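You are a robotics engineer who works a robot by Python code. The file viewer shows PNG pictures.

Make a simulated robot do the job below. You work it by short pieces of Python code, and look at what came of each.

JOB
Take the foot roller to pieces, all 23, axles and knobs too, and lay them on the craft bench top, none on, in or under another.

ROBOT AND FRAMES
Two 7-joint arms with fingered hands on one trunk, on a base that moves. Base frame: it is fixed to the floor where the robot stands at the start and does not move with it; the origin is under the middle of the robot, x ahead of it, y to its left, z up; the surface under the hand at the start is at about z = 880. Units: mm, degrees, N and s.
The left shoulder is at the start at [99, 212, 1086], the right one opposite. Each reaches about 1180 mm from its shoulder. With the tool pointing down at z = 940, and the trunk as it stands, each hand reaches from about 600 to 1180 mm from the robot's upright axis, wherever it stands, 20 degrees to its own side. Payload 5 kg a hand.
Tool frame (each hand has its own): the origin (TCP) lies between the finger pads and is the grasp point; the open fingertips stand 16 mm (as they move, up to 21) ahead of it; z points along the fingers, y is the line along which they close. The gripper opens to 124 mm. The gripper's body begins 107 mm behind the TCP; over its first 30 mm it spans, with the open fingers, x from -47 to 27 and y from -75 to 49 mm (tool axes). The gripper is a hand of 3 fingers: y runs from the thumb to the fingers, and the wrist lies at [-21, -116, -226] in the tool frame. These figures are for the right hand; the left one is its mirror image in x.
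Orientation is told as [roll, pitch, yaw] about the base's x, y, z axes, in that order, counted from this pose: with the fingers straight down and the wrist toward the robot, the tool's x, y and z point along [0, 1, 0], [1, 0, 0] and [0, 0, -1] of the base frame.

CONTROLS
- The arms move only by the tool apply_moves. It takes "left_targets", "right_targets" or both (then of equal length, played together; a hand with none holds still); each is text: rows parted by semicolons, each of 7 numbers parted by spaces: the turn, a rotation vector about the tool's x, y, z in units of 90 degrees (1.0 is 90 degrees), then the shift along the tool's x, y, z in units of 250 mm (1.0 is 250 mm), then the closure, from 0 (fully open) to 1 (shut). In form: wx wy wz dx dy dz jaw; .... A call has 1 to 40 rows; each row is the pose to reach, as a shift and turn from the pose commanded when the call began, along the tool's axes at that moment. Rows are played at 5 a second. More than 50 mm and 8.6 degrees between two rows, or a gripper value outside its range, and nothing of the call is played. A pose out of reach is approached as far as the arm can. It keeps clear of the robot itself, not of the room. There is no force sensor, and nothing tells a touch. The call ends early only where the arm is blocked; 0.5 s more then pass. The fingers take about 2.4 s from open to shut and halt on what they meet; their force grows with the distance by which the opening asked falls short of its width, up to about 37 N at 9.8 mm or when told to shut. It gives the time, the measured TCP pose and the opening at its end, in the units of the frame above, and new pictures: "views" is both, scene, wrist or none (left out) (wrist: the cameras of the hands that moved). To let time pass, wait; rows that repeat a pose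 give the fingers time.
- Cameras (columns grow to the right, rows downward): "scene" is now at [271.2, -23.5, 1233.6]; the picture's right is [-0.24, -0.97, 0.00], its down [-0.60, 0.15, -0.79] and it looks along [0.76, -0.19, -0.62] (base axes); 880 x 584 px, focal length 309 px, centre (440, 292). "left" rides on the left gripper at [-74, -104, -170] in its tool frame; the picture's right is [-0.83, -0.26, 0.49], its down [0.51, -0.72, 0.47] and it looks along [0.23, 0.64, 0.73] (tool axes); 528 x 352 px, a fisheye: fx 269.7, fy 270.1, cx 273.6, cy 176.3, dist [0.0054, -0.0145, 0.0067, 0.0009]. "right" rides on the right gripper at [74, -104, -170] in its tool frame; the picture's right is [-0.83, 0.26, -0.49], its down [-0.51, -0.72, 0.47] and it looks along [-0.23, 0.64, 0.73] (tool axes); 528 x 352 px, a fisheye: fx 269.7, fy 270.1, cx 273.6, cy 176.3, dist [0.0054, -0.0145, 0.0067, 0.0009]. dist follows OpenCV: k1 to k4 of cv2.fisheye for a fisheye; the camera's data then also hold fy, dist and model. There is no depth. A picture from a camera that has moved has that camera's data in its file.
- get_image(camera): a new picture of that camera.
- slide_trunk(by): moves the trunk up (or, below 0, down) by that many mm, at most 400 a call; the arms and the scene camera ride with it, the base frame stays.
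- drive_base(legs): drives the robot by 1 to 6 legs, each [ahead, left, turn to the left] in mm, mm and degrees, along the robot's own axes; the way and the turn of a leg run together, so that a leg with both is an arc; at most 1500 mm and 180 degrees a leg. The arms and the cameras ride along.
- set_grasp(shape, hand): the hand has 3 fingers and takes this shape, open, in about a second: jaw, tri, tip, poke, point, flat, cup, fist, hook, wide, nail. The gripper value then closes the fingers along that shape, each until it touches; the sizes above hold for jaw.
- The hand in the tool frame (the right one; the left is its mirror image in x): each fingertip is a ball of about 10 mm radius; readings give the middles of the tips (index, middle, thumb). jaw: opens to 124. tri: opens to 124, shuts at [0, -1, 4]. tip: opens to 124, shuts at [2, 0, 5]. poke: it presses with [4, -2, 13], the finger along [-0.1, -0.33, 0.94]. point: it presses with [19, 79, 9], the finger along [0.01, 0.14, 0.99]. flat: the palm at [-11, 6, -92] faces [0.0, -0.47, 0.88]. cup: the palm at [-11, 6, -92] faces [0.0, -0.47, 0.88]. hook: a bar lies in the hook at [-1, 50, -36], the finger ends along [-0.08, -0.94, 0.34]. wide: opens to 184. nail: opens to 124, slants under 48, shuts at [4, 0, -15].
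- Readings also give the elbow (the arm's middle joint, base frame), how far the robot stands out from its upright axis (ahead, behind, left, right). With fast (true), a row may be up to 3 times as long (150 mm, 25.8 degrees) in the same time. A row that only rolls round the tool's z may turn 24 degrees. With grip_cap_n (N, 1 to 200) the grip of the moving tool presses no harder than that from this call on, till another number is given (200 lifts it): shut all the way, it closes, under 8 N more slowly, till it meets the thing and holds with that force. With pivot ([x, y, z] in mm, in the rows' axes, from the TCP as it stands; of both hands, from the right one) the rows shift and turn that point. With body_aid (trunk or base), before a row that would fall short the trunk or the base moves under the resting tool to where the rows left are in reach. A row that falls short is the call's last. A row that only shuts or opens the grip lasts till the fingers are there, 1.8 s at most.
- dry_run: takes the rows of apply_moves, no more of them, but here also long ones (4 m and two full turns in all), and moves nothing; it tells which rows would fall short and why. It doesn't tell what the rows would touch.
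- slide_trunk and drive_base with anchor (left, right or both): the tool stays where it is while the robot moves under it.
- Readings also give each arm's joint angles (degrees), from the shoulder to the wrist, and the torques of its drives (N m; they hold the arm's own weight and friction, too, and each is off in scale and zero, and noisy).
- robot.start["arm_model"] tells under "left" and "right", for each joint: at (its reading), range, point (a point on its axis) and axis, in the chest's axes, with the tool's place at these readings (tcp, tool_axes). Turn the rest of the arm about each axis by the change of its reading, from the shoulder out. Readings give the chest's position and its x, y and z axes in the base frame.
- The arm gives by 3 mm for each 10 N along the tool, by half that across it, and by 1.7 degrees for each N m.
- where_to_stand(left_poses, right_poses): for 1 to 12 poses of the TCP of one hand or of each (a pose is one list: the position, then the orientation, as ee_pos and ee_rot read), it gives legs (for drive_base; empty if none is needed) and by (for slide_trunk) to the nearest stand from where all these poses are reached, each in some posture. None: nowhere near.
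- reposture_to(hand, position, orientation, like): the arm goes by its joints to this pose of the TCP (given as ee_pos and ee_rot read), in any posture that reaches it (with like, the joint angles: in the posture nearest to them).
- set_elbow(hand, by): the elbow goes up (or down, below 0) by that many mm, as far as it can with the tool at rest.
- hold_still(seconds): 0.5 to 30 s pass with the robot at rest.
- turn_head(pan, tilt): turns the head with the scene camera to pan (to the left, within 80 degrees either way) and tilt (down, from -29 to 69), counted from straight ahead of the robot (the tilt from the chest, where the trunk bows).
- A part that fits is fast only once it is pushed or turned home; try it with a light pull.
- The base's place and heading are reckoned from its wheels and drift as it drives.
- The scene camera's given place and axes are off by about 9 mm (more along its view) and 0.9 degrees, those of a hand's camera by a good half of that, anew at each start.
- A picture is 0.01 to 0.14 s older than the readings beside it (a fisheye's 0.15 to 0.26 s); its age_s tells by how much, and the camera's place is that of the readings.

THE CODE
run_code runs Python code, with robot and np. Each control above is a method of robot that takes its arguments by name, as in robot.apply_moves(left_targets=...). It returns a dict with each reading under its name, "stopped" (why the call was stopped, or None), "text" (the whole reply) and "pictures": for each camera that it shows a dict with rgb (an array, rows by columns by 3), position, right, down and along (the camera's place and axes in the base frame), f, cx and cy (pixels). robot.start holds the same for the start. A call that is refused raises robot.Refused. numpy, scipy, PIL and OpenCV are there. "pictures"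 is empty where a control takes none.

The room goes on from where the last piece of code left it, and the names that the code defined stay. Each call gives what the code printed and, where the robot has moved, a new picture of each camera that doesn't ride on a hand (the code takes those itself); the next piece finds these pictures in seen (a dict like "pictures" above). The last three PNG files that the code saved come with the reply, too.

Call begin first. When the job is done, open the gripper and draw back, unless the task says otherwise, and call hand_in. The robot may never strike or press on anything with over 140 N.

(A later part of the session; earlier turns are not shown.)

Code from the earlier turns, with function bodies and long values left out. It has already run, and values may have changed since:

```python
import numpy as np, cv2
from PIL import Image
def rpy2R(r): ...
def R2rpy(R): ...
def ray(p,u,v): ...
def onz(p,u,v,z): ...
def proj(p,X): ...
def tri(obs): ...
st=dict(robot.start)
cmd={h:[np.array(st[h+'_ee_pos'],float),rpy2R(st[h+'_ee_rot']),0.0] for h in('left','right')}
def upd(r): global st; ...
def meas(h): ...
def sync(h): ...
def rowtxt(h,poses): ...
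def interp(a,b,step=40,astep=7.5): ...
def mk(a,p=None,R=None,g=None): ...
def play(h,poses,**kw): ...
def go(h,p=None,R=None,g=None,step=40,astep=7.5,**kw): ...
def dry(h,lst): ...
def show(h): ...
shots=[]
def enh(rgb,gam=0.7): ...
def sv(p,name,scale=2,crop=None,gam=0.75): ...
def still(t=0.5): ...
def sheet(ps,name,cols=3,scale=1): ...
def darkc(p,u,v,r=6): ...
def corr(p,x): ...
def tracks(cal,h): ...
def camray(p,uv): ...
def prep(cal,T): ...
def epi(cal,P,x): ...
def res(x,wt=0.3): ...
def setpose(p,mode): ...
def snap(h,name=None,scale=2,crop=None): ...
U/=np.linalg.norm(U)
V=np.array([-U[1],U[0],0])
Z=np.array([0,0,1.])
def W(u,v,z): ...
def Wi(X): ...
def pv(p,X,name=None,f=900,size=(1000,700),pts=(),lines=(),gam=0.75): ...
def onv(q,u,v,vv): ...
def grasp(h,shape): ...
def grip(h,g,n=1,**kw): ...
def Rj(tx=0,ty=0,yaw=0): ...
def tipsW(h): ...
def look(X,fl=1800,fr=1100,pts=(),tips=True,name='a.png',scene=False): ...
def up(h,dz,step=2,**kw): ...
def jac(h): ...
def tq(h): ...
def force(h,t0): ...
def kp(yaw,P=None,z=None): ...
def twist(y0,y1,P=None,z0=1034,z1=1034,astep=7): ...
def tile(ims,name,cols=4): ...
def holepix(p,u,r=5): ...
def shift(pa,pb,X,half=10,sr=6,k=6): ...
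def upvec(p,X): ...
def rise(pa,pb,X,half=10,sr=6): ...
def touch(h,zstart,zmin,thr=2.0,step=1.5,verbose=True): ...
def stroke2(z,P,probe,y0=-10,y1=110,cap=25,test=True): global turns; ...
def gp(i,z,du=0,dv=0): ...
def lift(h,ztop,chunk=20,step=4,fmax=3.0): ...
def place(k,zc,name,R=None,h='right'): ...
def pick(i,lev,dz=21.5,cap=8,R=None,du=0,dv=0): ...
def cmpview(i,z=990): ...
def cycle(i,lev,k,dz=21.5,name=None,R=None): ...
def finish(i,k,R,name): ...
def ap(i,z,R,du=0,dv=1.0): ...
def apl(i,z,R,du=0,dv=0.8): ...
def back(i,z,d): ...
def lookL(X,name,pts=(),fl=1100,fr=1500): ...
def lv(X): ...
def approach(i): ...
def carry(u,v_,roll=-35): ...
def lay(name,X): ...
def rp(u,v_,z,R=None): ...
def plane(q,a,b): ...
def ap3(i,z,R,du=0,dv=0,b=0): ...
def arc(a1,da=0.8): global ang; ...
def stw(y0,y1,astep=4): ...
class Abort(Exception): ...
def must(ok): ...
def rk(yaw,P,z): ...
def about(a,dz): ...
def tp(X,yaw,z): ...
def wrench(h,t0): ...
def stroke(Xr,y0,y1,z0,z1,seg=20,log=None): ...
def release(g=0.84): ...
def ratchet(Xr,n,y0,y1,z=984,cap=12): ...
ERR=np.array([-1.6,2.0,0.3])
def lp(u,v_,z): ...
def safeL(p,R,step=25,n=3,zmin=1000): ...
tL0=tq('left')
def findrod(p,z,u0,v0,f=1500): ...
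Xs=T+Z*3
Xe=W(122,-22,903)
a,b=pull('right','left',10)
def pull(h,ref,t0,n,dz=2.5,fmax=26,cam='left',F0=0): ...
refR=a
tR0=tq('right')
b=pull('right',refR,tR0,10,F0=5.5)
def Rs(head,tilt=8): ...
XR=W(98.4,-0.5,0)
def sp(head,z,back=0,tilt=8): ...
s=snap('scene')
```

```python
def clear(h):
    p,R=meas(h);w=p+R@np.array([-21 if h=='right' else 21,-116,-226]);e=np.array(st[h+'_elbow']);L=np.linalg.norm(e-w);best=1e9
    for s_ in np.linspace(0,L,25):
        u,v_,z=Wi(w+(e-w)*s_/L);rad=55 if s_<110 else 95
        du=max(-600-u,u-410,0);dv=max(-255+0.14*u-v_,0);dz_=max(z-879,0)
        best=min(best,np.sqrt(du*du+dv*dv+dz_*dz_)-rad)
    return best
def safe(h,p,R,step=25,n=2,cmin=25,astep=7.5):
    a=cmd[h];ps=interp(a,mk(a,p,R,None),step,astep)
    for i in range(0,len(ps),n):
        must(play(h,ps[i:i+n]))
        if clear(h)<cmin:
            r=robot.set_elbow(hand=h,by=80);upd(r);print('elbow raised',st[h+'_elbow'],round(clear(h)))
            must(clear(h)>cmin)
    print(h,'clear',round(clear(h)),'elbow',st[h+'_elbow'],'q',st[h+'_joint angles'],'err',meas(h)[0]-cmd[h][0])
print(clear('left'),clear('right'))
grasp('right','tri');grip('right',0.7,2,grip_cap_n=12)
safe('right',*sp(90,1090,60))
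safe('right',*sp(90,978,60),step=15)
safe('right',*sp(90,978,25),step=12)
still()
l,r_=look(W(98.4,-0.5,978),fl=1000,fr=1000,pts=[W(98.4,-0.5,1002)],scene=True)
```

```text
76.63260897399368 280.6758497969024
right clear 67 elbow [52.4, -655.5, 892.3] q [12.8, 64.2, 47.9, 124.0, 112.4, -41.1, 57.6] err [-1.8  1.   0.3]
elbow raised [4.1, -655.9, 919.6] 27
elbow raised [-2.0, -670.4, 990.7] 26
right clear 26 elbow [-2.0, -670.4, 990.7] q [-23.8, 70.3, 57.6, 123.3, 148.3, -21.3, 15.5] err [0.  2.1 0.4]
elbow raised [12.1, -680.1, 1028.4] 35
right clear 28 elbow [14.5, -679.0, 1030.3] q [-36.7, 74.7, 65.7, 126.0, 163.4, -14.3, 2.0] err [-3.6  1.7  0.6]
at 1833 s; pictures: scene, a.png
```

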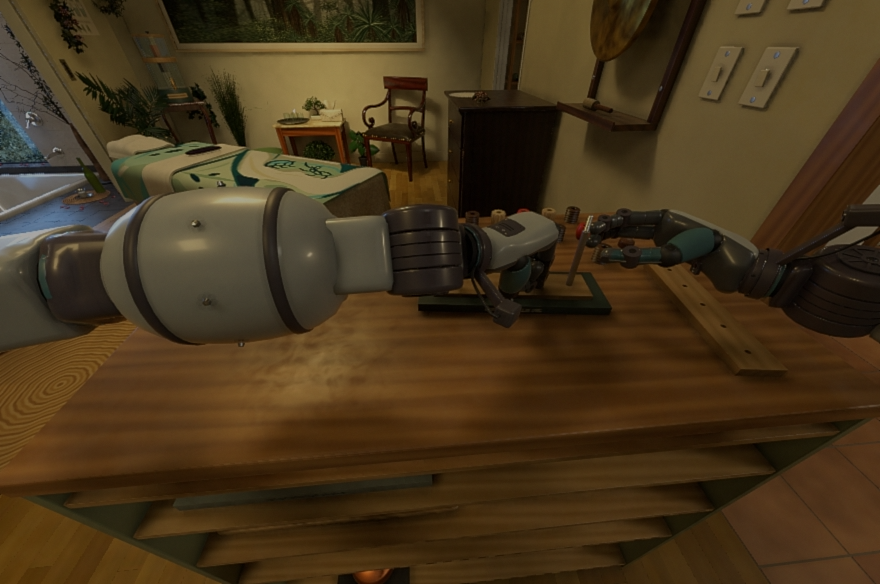

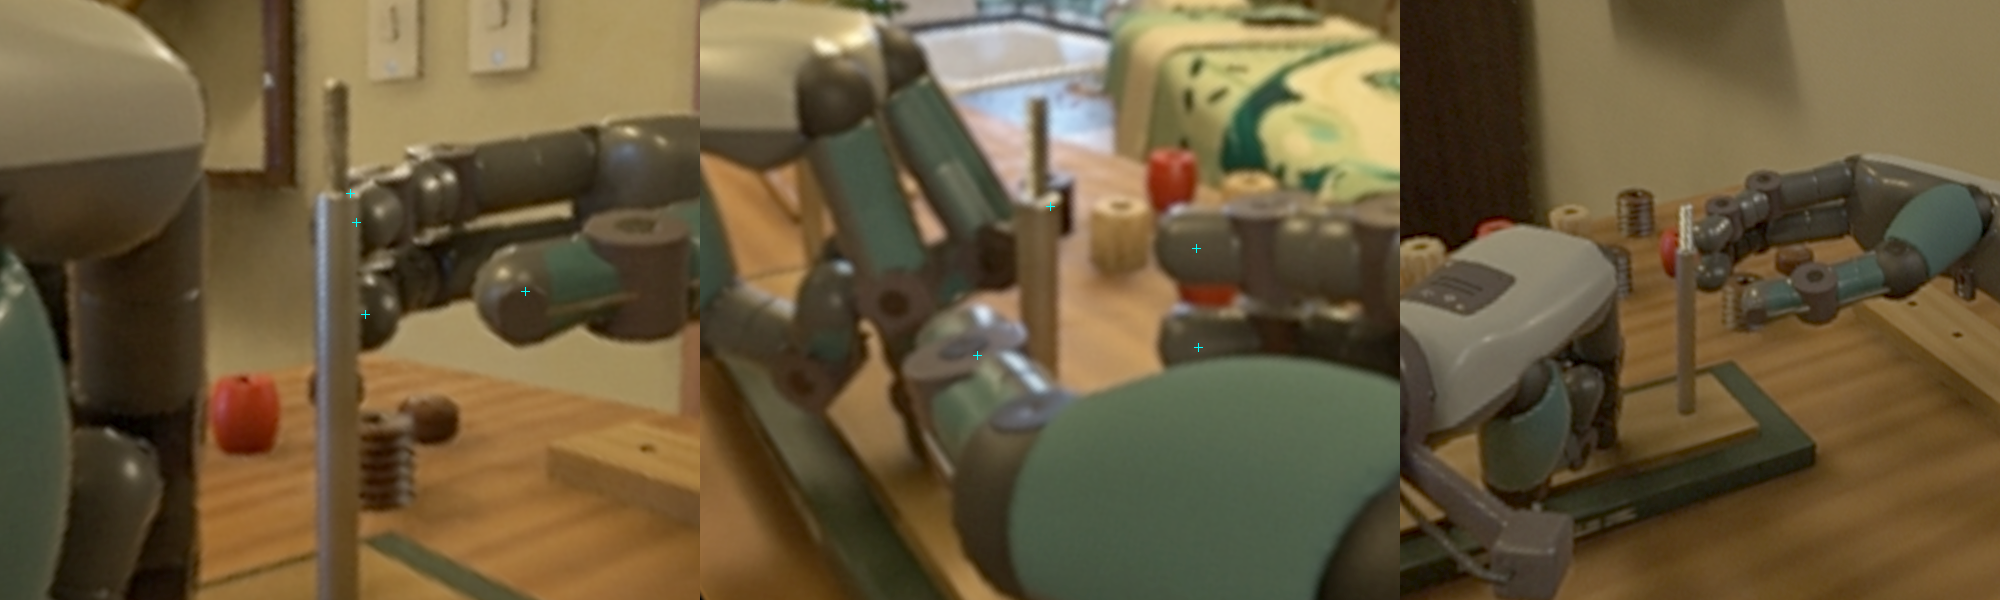

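```python
must(go('left',*lp(47,1.5,889),step=2));still();print(force('left',tL0))
X=W(98.4,-0.5,978)
ql=pv(l,X,f=1000,size=(700,600));qr=pv(r_,X,f=1000,size=(700,600))
T,e=tri([(ql,337,196),(qr,338,200)]);pm,Rm=r_['tool'];print(Wi(T),e)
Tm=T.copy();Tm[2]=975;print('in tool',Rm.T@(Tm-pm))
R=cmd['right'][1]
tgt=cmd['right'][0]+(Tm-pm)-Rm@np.array([0,-0.5,1.0])
safe('right',tgt,R,step=7,cmin=18);still()
l,r_=look(X,fl=1200,fr=1200,pts=[T])
```

```text
[ -0.6   6.3 -34.3]
[  94.1   -1.3 1001.9] [0.4 0.4]
in tool [-2.7  0.3 32.7]
right clear 19 elbow [42.3, -685.7, 1022.1] q [-23.9, 76.8, 50.8, 126.6, 157.0, -10.2, 5.8] err [-1.3  0.6  0.1]
at 1838 s; pictures: scene, a.png
```

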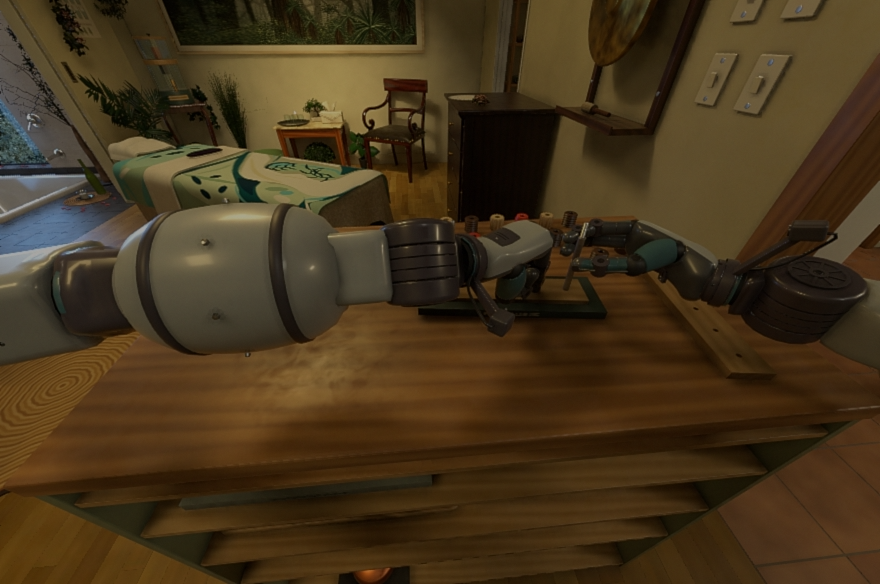

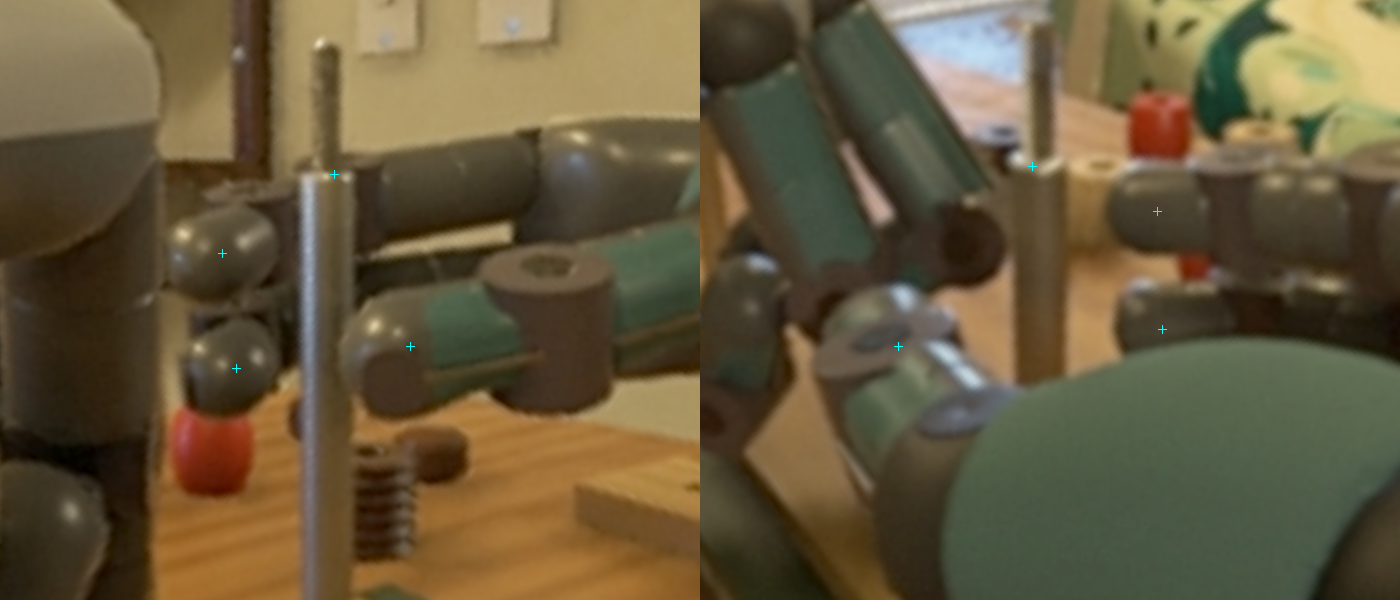

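```python
show('left');print(st['chest position'])
must(grip('right',1.0,4,grip_cap_n=12));still();print(st['right_finger_gap'],st['right_fingertips'])
must(grip('right',1.0,3,grip_cap_n=25));still();print(st['right_finger_gap'],st['right_fingertips'])
must(grip('right',1.0,3,grip_cap_n=40));still();print(st['right_finger_gap'],st['right_fingertips'])
Xs=W(95.2,-0.5,1021);Xe=W(118,-24,903)
refR=snap('left');tR0=tq('right')
def pull(h,ref,t0,n,dz=2.5,fmax=26,cam='left',F0=0,zmax=1000):
    for k in range(n):
        must(up(h,dz,1.25));still();p=snap(cam);F=force(h,t0)+Z*F0
        a,b=rise(ref,p,Xs,half=6),rise(ref,p,Xe,half=10);ft=st[h+'_fingertips'];d=ft[0][1]-ft[2][1]
        print(round(cmd[h][0][2],1),'F',F,'z',st[h+'_ee_pos'][2],'d %.1f'%d,ft[0],ft[2],'rod %.1f rail %.1f'%(a,b))
        if F[2]>fmax or d<17 or a>3 or b>2.5 or st[h+'_ee_pos'][2]>zmax: break
    return p
b=pull('right',refR,tR0,10,zmax=985)
Image.fromarray(np.hstack([pv(p,W(97,0,965),f=1300,size=(600,900),pts=[Xs,Xe])['im'] for p in (refR,b)])).save('a.png')
```

```text
left t 1838.5 pos [636.4, -277.0, 914.6] rot [0.3, -31.9, -62.0] gap 0.0 err [ 0.9  1.8 13.8] q [122.6, 22.9, -91.0, 117.3, 30.9, -37.7, 61.1] elb [553.2, 371.8, 1050.4]
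[83.6, 1.9, 1093.9]
1.0 [[12.7, 5.7, 4.7], [-13.1, 8.6, 4.4], [-0.3, -14.1, 2.8]]
0.0 [[14.1, 5.5, 4.4], [-12.9, 8.3, 4.8], [0.6, -12.7, 2.8]]
0.0 [[12.1, 4.2, 4.9], [-10.9, 5.7, 2.7], [1.0, -10.8, 2.7]]
976.9 F [ 0.6 -1.3  4.3] z 975.2 d 14.8 [12.1, 4.2, 4.9] [-0.1, -10.6, 2.6] rod 0.0 rail 0.1
at 1846 s; pictures: scene, a.png
```

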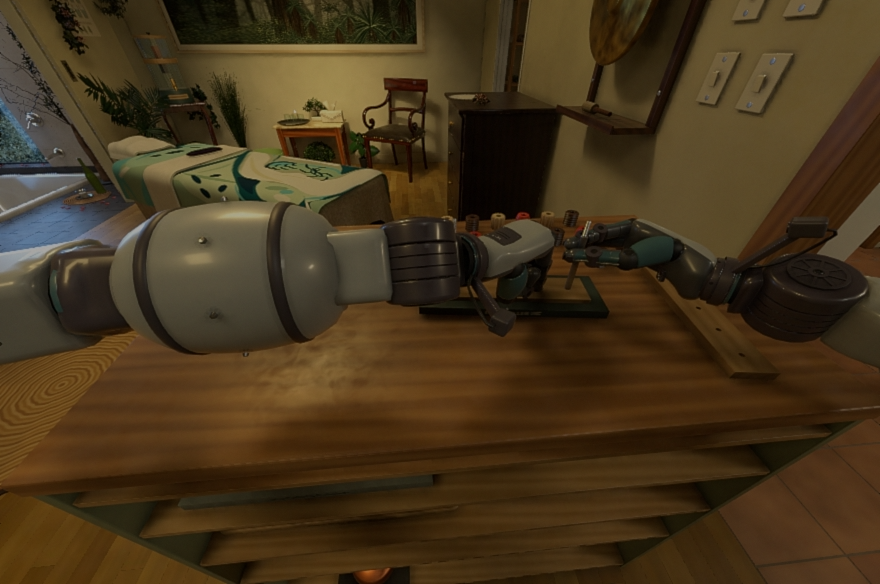

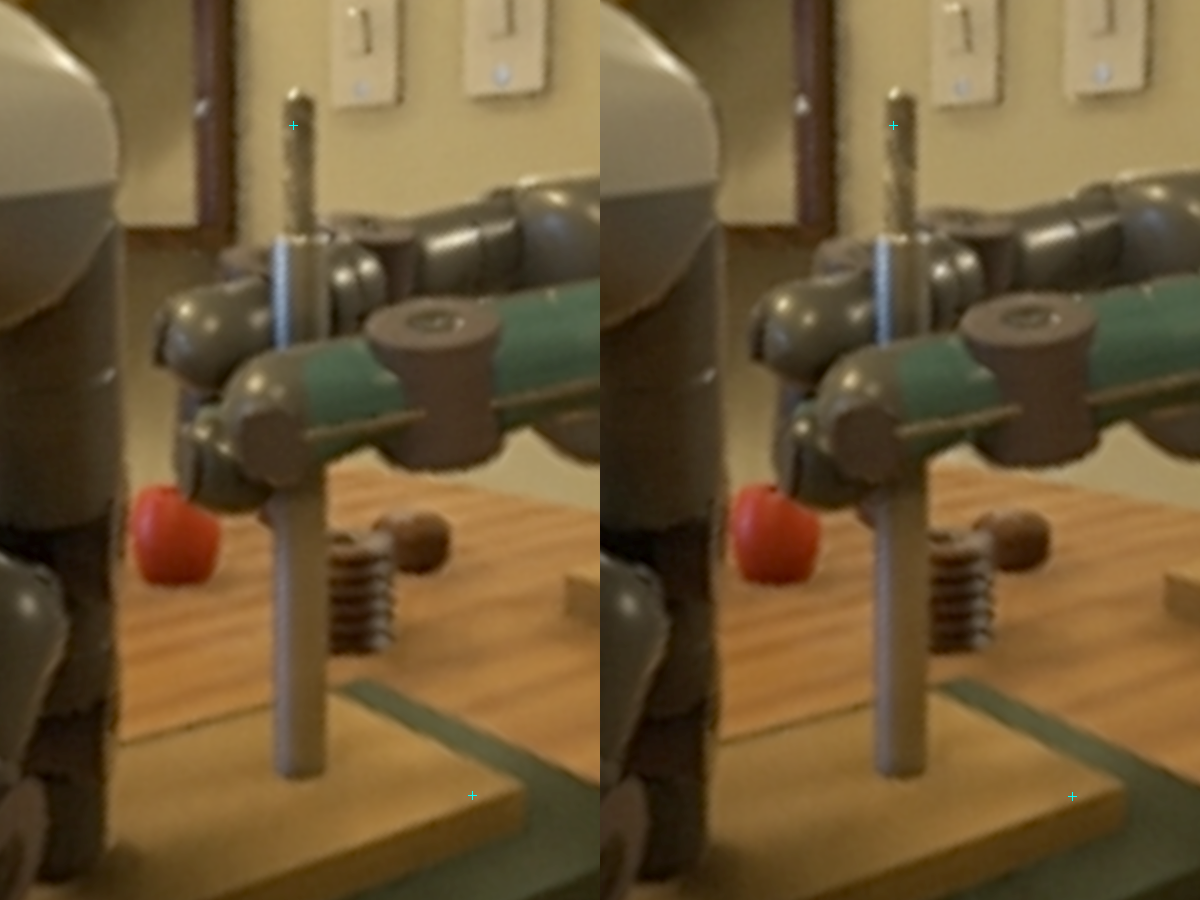

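```python
def pull(h,ref,t0,n,dz=2.5,fmax=26,cam='left',F0=0,zmax=1000):
    for k in range(n):
        must(up(h,dz,1.25));still();p=snap(cam);F=force(h,t0)+Z*F0
        a,b=rise(ref,p,Xs,half=8),rise(ref,p,Xe,half=10);ft=st[h+'_fingertips'];d=ft[0][1]-ft[2][1]
        print(round(cmd[h][0][2],1),'F',F,'z',st[h+'_ee_pos'][2],'d %.1f'%d,'rod %.1f rail %.1f'%(a,b))
        if F[2]>fmax or a>3 or b>2.5 or st[h+'_ee_pos'][2]>zmax: break
    return p
Xs=W(95.8,-0.5,1024)
b=pull('right',refR,tR0,10,zmax=986)
Image.fromarray(np.hstack([pv(p,W(97,0,965),f=1300,size=(600,900),pts=[Xs,Xe])['im'] for p in (refR,b)])).save('a.png')
```

```text
979.4 F [6.  2.1 2.7] z 976.7 d 13.4 rod 0.3 rail 0.7
981.9 F [5.6 1.8 8.3] z 977.9 d 12.6 rod 0.2 rail 0.5
984.4 F [ 6.5  1.7 12. ] z 979.3 d 11.8 rod 0.3 rail 0.4
986.9 F [10.   1.1 14.5] z 979.3 d 13.0 rod 0.3 rail 0.4
989.4 F [ 8.7 -0.2 16.2] z 982.1 d 13.0 rod 0.1 rail -0.1
991.9 F [ 9.2 -1.  15.6] z 983.1 d 12.2 rod 0.1 rail -0.1
994.4 F [ 8.3 -1.5 15.6] z 986.4 d 11.3 rod 0.3 rail -0.1
at 1854 s; pictures: scene, a.png
```

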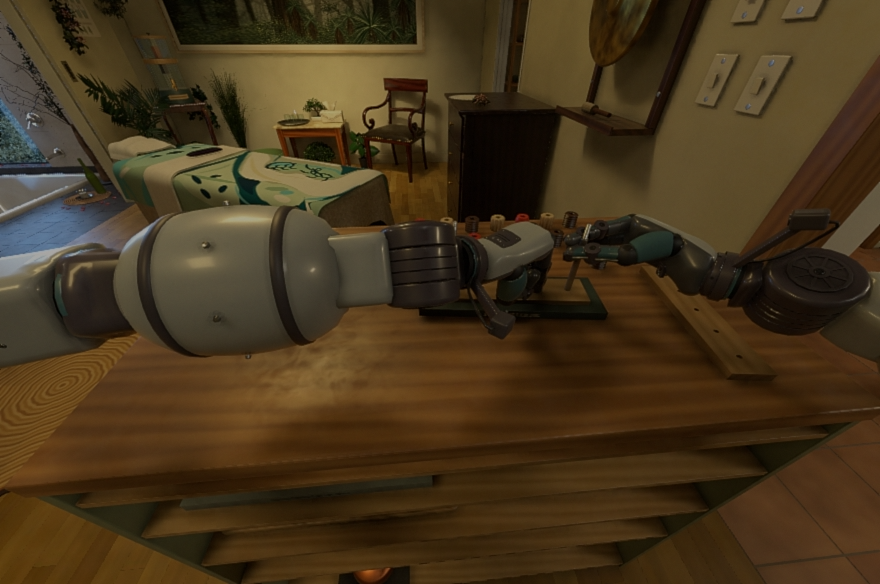

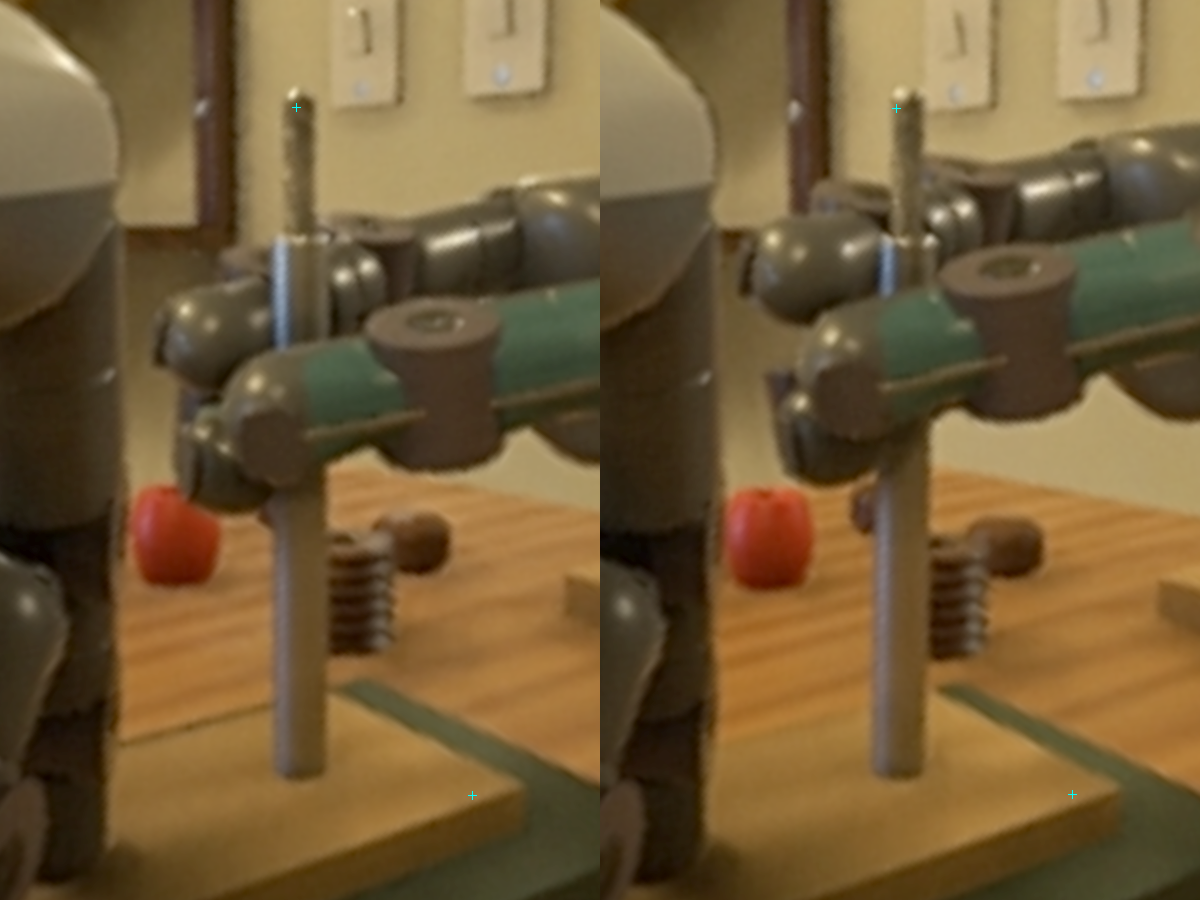

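```python
must(up('right',-9,1.5));grip('right',1.0,2,grip_cap_n=8);grip('right',0.8,3);still()
X=W(95.8,-0.5,985)
l,r_=look(X,fl=1200,fr=1200,pts=[W(95.8,-0.5,1002)])
XR=W(95.3,-0.8,0);ERR=meas('right')[0]-cmd['right'][0];print(ERR)
def sp(head,z,back=0,tilt=15):
    R=Rs(head,tilt);Q=XR.copy();Q[2]=z
    return Q-R@np.array([0,-1.0,2.0+back])-ERR,R
safe('right',*sp(90,978),step=5,astep=4,cmin=18)
safe('right',*sp(75,978),step=5,astep=5,cmin=18)
safe('right',*sp(108,978),step=5,astep=5,cmin=18)
safe('right',*sp(75,978),step=5,astep=5,cmin=18)
l,r_=look(X,fl=1200,fr=1200,pts=[W(95.3,-0.8,1002)],name='b.png')
```

```text
[-1.3  2.4  0.3]
right clear 52 elbow [42.5, -686.7, 1049.1] q [-36.2, 78.0, 65.1, 127.8, 128.6, -11.3, 33.6] err [-1.2  2.5  0.6]
right clear 25 elbow [15.5, -653.0, 915.1] q [1.4, 64.5, 36.5, 136.7, 54.7, -27.6, 100.5] err [0.5 2.4 0.2]
elbow raised [89.5, -686.6, 1019.4] 44
right clear 44 elbow [89.5, -686.6, 1019.4] q [-1.4, 80.6, 34.2, 116.0, 150.2, -34.6, 8.5] err [-2.3  2.4  0.6]
right clear 44 elbow [14.8, -672.5, 992.7] q [-16.6, 71.9, 48.1, 136.7, 41.3, -19.8, 118.5] err [-1.1  0.6  0.5]
at 1874 s; pictures: scene, a.png, b.png
```

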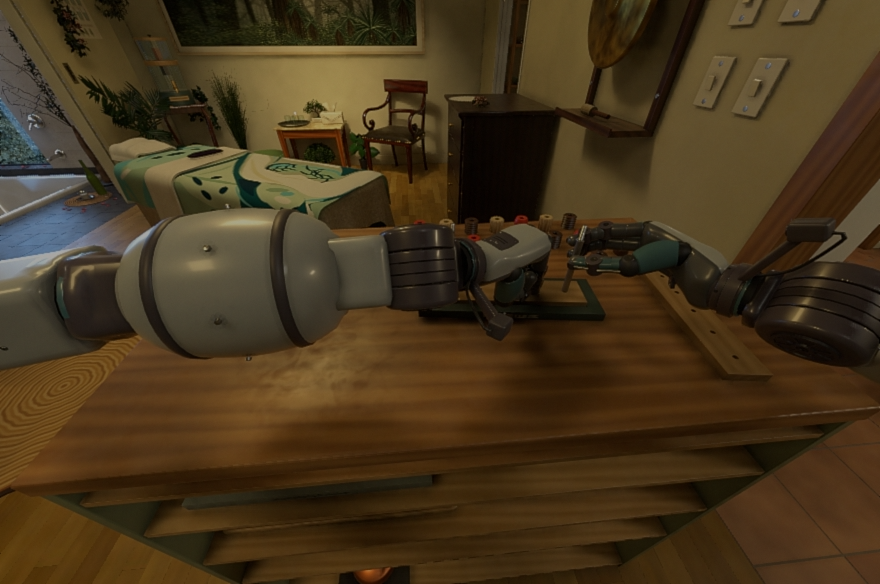

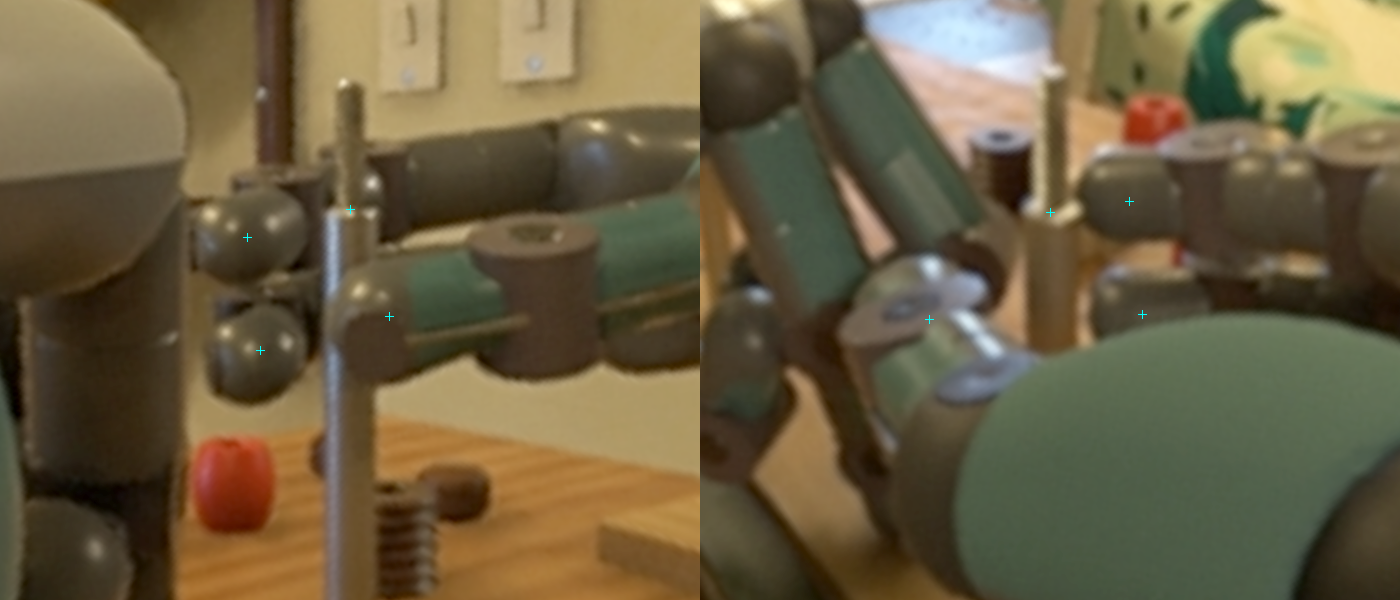

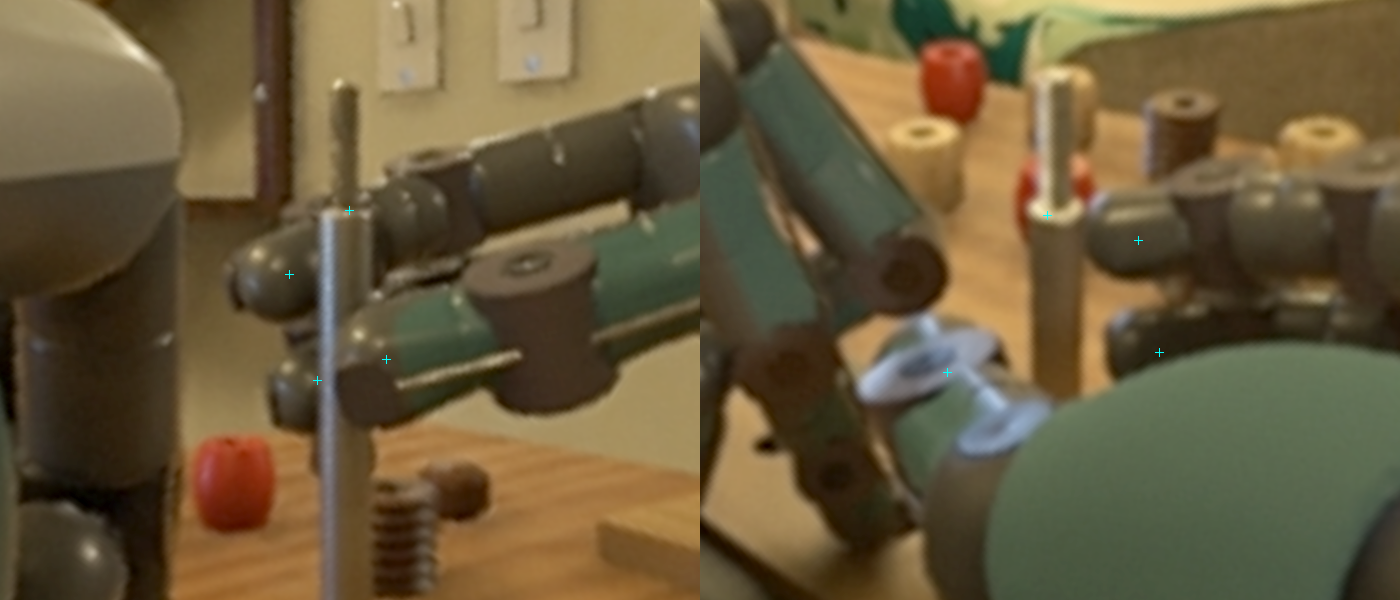

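```python
import io,contextlib
refR=snap('left')
XR=W(95.3,-0.5,0)
for k in range(10):
    with contextlib.redirect_stdout(io.StringIO()) as o:
        must(grip('right',1.0,3,grip_cap_n=15));must(grip('right',1.0,2,grip_cap_n=32));ft0=st['right_fingertips']
        safe('right',*sp(100,978),step=5,astep=4,cmin=15)
        ft=st['right_fingertips'];c=clear('right')
        grip('right',1.0,1,grip_cap_n=8);grip('right',0.82,3)
        safe('right',*sp(75,978),step=5,astep=6,cmin=18)
        if clear('right')<40: r=robot.set_elbow(hand='right',by=80);upd(r)
        still()
    p=snap('left')
    print(k,'d %.1f %.1f'%(ft0[0][1]-ft0[2][1],ft[0][1]-ft[2][1]),'clear',round(c),'rod %.2f rail %.2f'%(rise(refR,p,Xs,half=8),rise(refR,p,Xe,half=10)),o.getvalue().count('raised'))
Image.fromarray(np.hstack([pv(q,W(97,0,965),f=1300,size=(600,900),pts=[Xs,Xe])['im'] for q in (refR,p)])).save('a.png')
```

```text
0 d 21.7 19.3 clear 16 rod 0.80 rail 1.78 0
1 d 21.1 19.0 clear 22 rod 1.07 rail 2.06 0
2 d 20.1 17.9 clear 24 rod 0.94 rail 1.95 0
3 d 20.8 17.8 clear 31 rod 0.90 rail 1.56 0
4 d 21.3 18.8 clear 19 rod 0.97 rail 1.68 0
5 d 20.7 18.8 clear 33 rod 0.97 rail 1.68 0
6 d 19.0 18.9 clear 22 rod 1.08 rail 1.82 0
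7 d 21.5 19.0 clear 26 rod 1.00 rail 1.60 0
8 d 20.9 18.8 clear 33 rod 1.12 rail 1.43 0
9 d 22.1 20.5 clear 29 rod 1.04 rail 1.49 0
at 2020 s; pictures: scene, a.png
```

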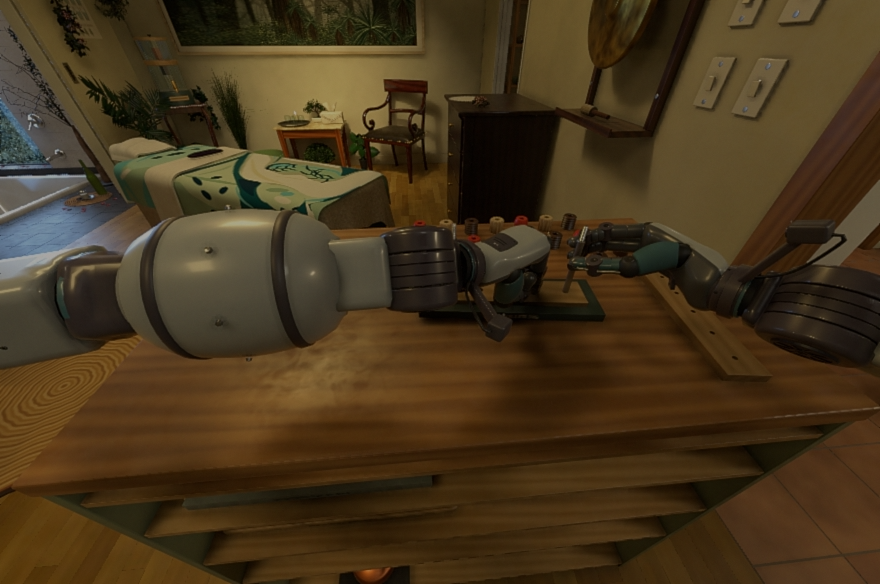

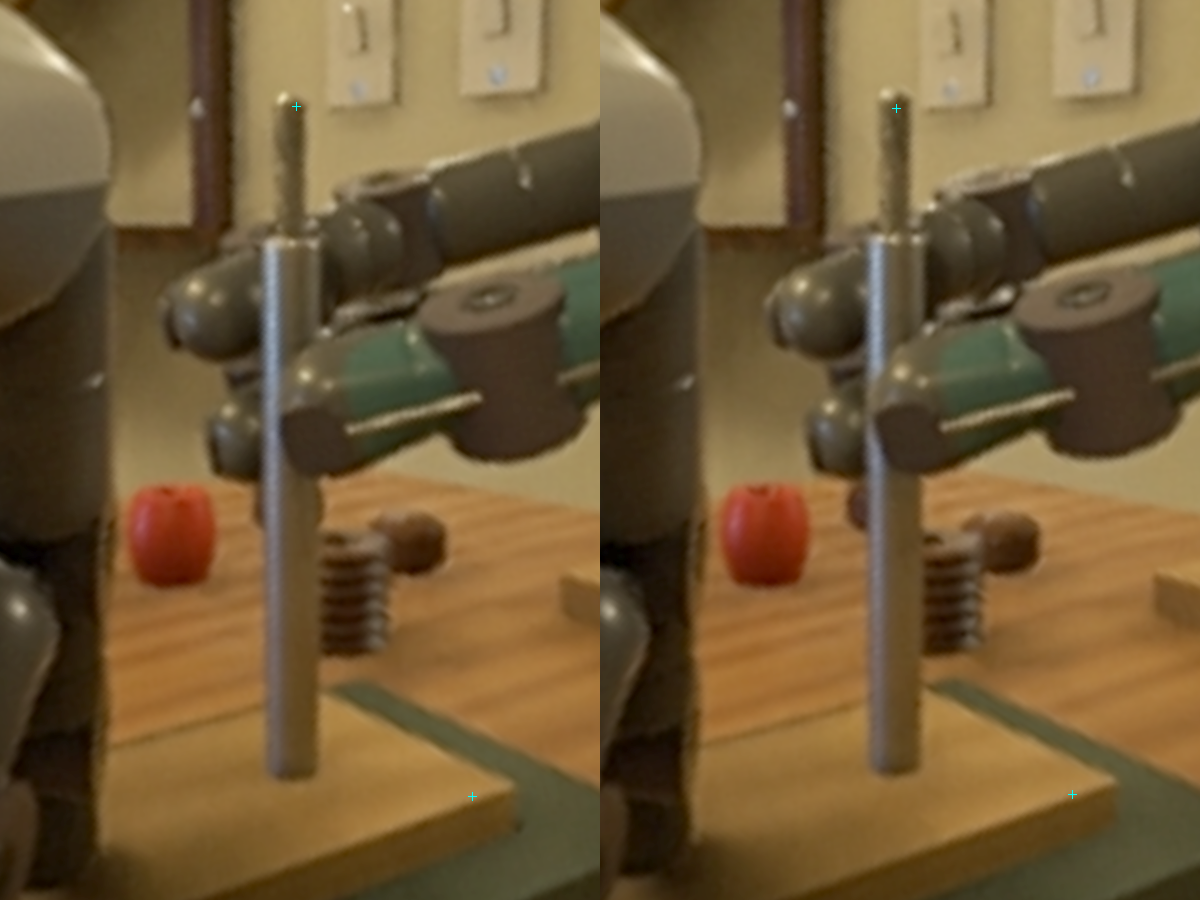

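```python
seq=[p for p in shots[-11:]]
Xf=onz(pv(refR,W(97,0,965),f=1300,size=(600,900)),293,772,905)
q0=pv(refR,W(97,0,965),f=1300,size=(600,900),gam=1)
def tm(q,c,hw,hh,sr=14):
    g=lambda a:cv2.cvtColor(a,cv2.COLOR_RGB2GRAY).astype(np.float32)
    t=g(q0['rgb'])[c[1]-hh:c[1]+hh,c[0]-hw:c[0]+hw];s=g(q['rgb'])[c[1]-hh-sr:c[1]+hh+sr,c[0]-hw-sr:c[0]+hw+sr]
    m=cv2.matchTemplate(s,t,cv2.TM_CCOEFF_NORMED);j,i=np.unravel_index(m.argmax(),m.shape)
    j=min(max(j,1),2*sr-1);d=(m[j-1,i]-m[j+1,i])/(2*(m[j-1,i]-2*m[j,i]+m[j+1,i]));return j+d-sr
for p in seq:
    q=pv(p,W(97,0,965),f=1300,size=(600,900),gam=1)
    a,b=tm(q,(291,105),28,30),tm(q,(293,768),40,24);print('top %.1f foot %.1f growth mm %.2f'%(a,b,(b-a)/5.6))
```

```text
top 0.0 foot -0.0 growth mm -0.00
top -2.2 foot -7.1 growth mm -0.87
top -12.5 foot -17.4 growth mm -0.87
top -6.7 foot -11.1 growth mm -0.78
top -4.2 foot -6.6 growth mm -0.43
top -4.5 foot -6.7 growth mm -0.38
top -5.0 foot -7.2 growth mm -0.38
top -5.0 foot -6.7 growth mm -0.31
top -5.1 foot -5.6 growth mm -0.10
top -5.1 foot -5.3 growth mm -0.04
top -4.6 foot -5.0 growth mm -0.06
at 2020 s; pictures: none, as the robot has not moved
```

```python
def strokes(n):
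  for k in range(n):
    with contextlib.redirect_stdout(io.StringIO()) as o:
        must(grip('right',1.0,3,grip_cap_n=15));must(grip('right',1.0,2,grip_cap_n=34));ft0=st['right_fingertips']
        safe('right',*sp(100,978),step=5,astep=4,cmin=15)
        ft=st['right_fingertips'];c=clear('right')
        grip('right',1.0,1,grip_cap_n=8);grip('right',0.82,3)
        safe('right',*sp(75,978),step=5,astep=6,cmin=18)
        if clear('right')<50: r=robot.set_elbow(hand='right',by=80);upd(r)
        still()
    p=snap('left');q=pv(p,W(97,0,965),f=1300,size=(600,900),gam=1)
    a,b=tm(q,(291,105),28,30,20),tm(q,(293,768),40,24,20)
    print(k,'d %.1f %.1f'%(ft0[0][1]-ft0[2][1],ft[0][1]-ft[2][1]),'clear',round(c),'top %.1f foot %.1f growth mm %.2f'%(a,b,(b-a)/5.6))
  return p
p=strokes(10)
```

```text
0 d 19.9 16.4 clear 26 top -1.6 foot -1.6 growth mm -0.00
1 d 21.2 20.5 clear 26 top -2.0 foot -2.2 growth mm -0.04
2 d 20.5 19.5 clear 32 top -2.8 foot -2.8 growth mm 0.00
3 d 20.4 18.4 clear 18 top -2.3 foot -1.0 growth mm 0.23
4 d 21.7 20.4 clear 29 top -1.9 foot -1.0 growth mm 0.16
5 d 21.6 19.9 clear 26 top -1.7 foot -1.1 growth mm 0.11
6 d 21.3 22.2 clear 26 top -4.7 foot -4.3 growth mm 0.07
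7 d 20.5 19.5 clear 29 top -1.7 foot -2.1 growth mm -0.08
8 d 21.5 21.2 clear 15 top -11.5 foot -8.5 growth mm 0.53
9 d 22.9 22.8 clear 27 top -0.9 foot 2.1 growth mm 0.54
at 2164 s; pictures: scene
```

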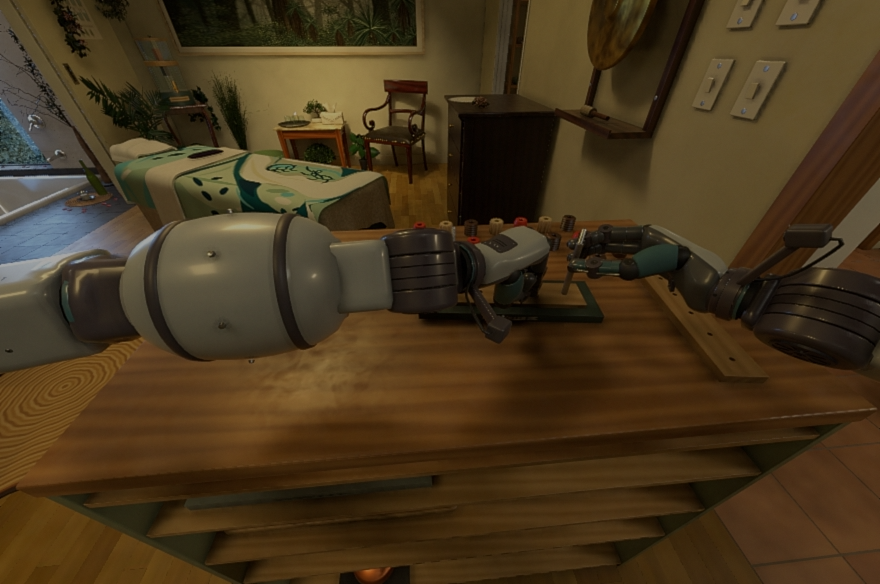

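```python
p=strokes(10)
Image.fromarray(np.hstack([pv(q,W(97,0,965),f=1300,size=(600,900),pts=[Xs,Xe])['im'] for q in (refR,p)])).save('a.png')
```

```text
0 d 22.2 22.8 clear 35 top -0.0 foot 3.3 growth mm 0.59
1 d 23.4 21.9 clear 19 top -4.6 foot -2.5 growth mm 0.37
2 d 22.6 23.6 clear 31 top -3.5 foot -0.1 growth mm 0.61
3 d 23.5 23.0 clear 27 top -5.9 foot -2.6 growth mm 0.60
4 d 22.5 23.2 clear 26 top 1.5 foot 4.9 growth mm 0.61
5 d 24.1 20.8 clear 27 top 1.8 foot 5.1 growth mm 0.59
6 d 23.1 20.1 clear 27 top -4.0 foot -1.3 growth mm 0.48
7 d 23.0 21.1 clear 28 top -7.8 foot -1.3 growth mm 1.17
8 d 22.1 14.8 clear 25 top -2.8 foot 4.2 growth mm 1.25
9 d 21.8 14.2 clear 26 top -11.3 foot -4.3 growth mm 1.24
at 2308 s; pictures: scene, a.png
```

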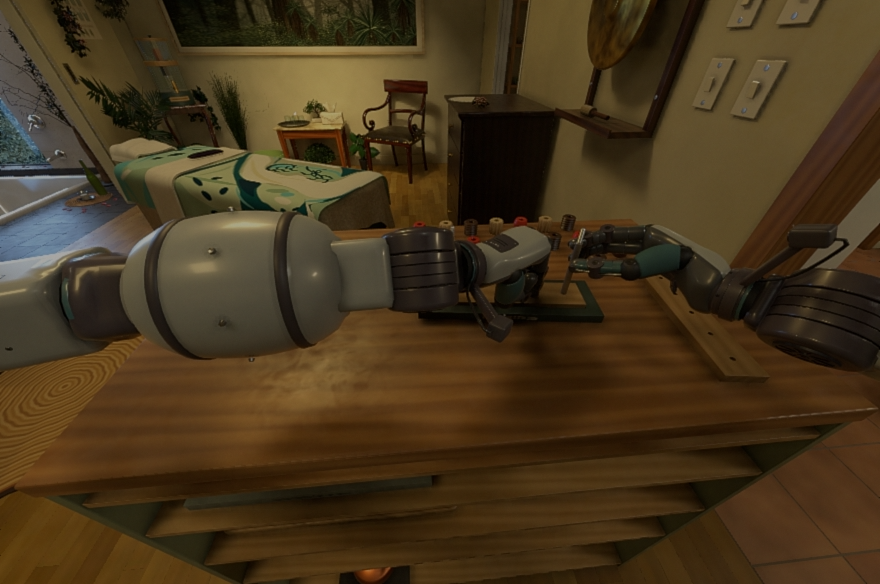

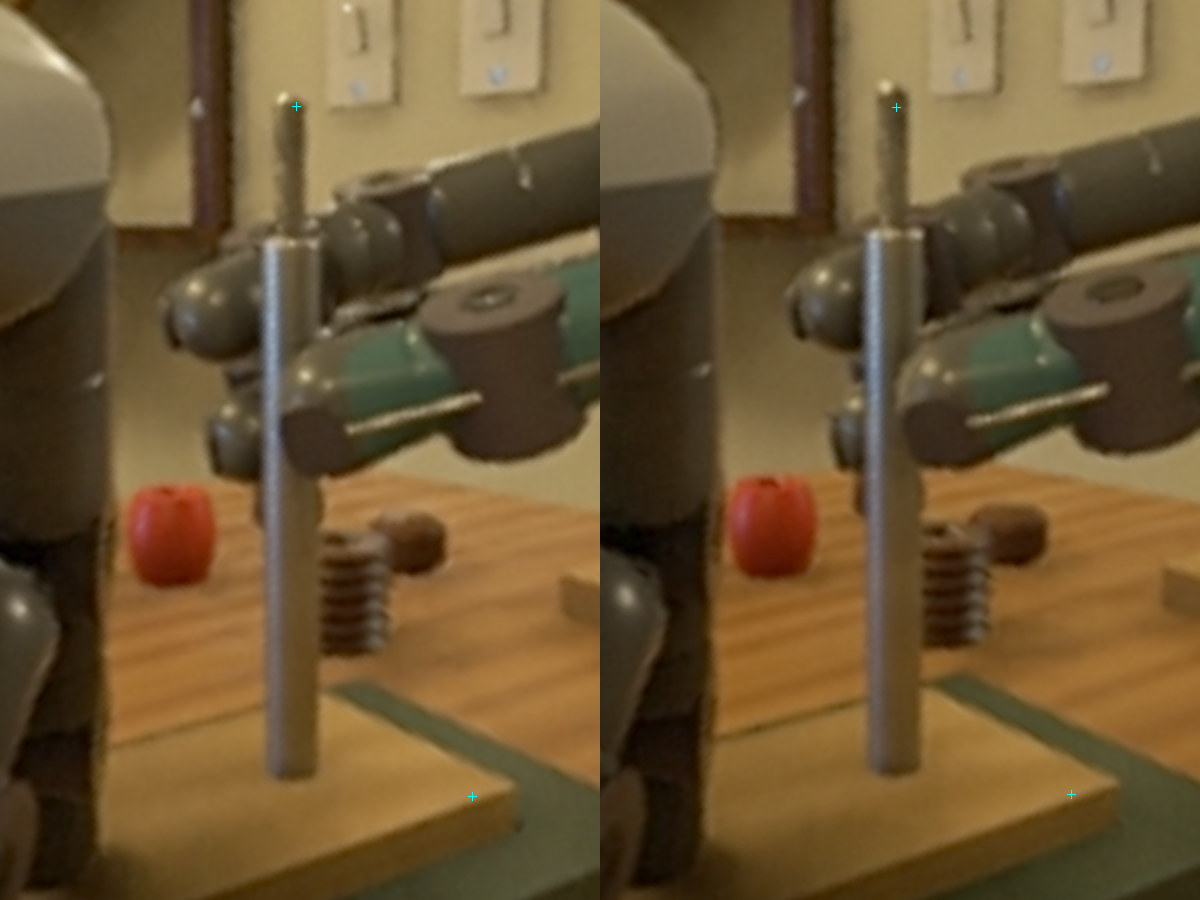

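```python
safe('right',*sp(75,985,45),step=10,cmin=18)
safe('right',*sp(75,1100,60),step=20,cmin=18)
must(go('left',*lp(47,1.5,912),step=3))
safe('left',*lp(30,-15,935),step=10)
safe('left',*lp(-40,-85,975),step=20)
safe('left',*lp(-110,-110,1040),step=25)
still()
l=snap('left');s=snap('scene')
Image.fromarray(np.hstack([pv(l,W(0,0,960),f=900,size=(1000,700))['im'],pv(s,W(0,0,960),f=1500,size=(1000,700),gam=0.6)['im']])).save('a.png')
```

```text
right clear 90 elbow [-27.2, -672.9, 1056.0] q [-44.5, 69.9, 74.0, 136.1, 48.7, -11.5, 115.3] err [-6.4  0.   1.5]
right clear 171 elbow [-34.3, -668.6, 1069.1] q [-42.5, 69.3, 89.8, 135.4, 82.2, -23.3, 93.2] err [-5.4 -0.3  0.8]
left clear 108 elbow [542.4, 389.5, 1088.4] q [125.2, 25.4, -91.2, 120.4, 34.2, -38.4, 61.2] err [ 1.2  2.9 -1.1]
left clear 146 elbow [497.5, 472.4, 1120.6] q [129.3, 36.9, -90.2, 132.2, 39.2, -38.9, 60.9] err [ 0.7  0.6 -0.9]
left clear 206 elbow [436.3, 541.8, 1175.4] q [138.3, 47.5, -90.8, 135.0, 55.3, -33.1, 51.8] err [ 1.7 -0.1 -1.7]
at 2321 s; pictures: scene, a.png
```

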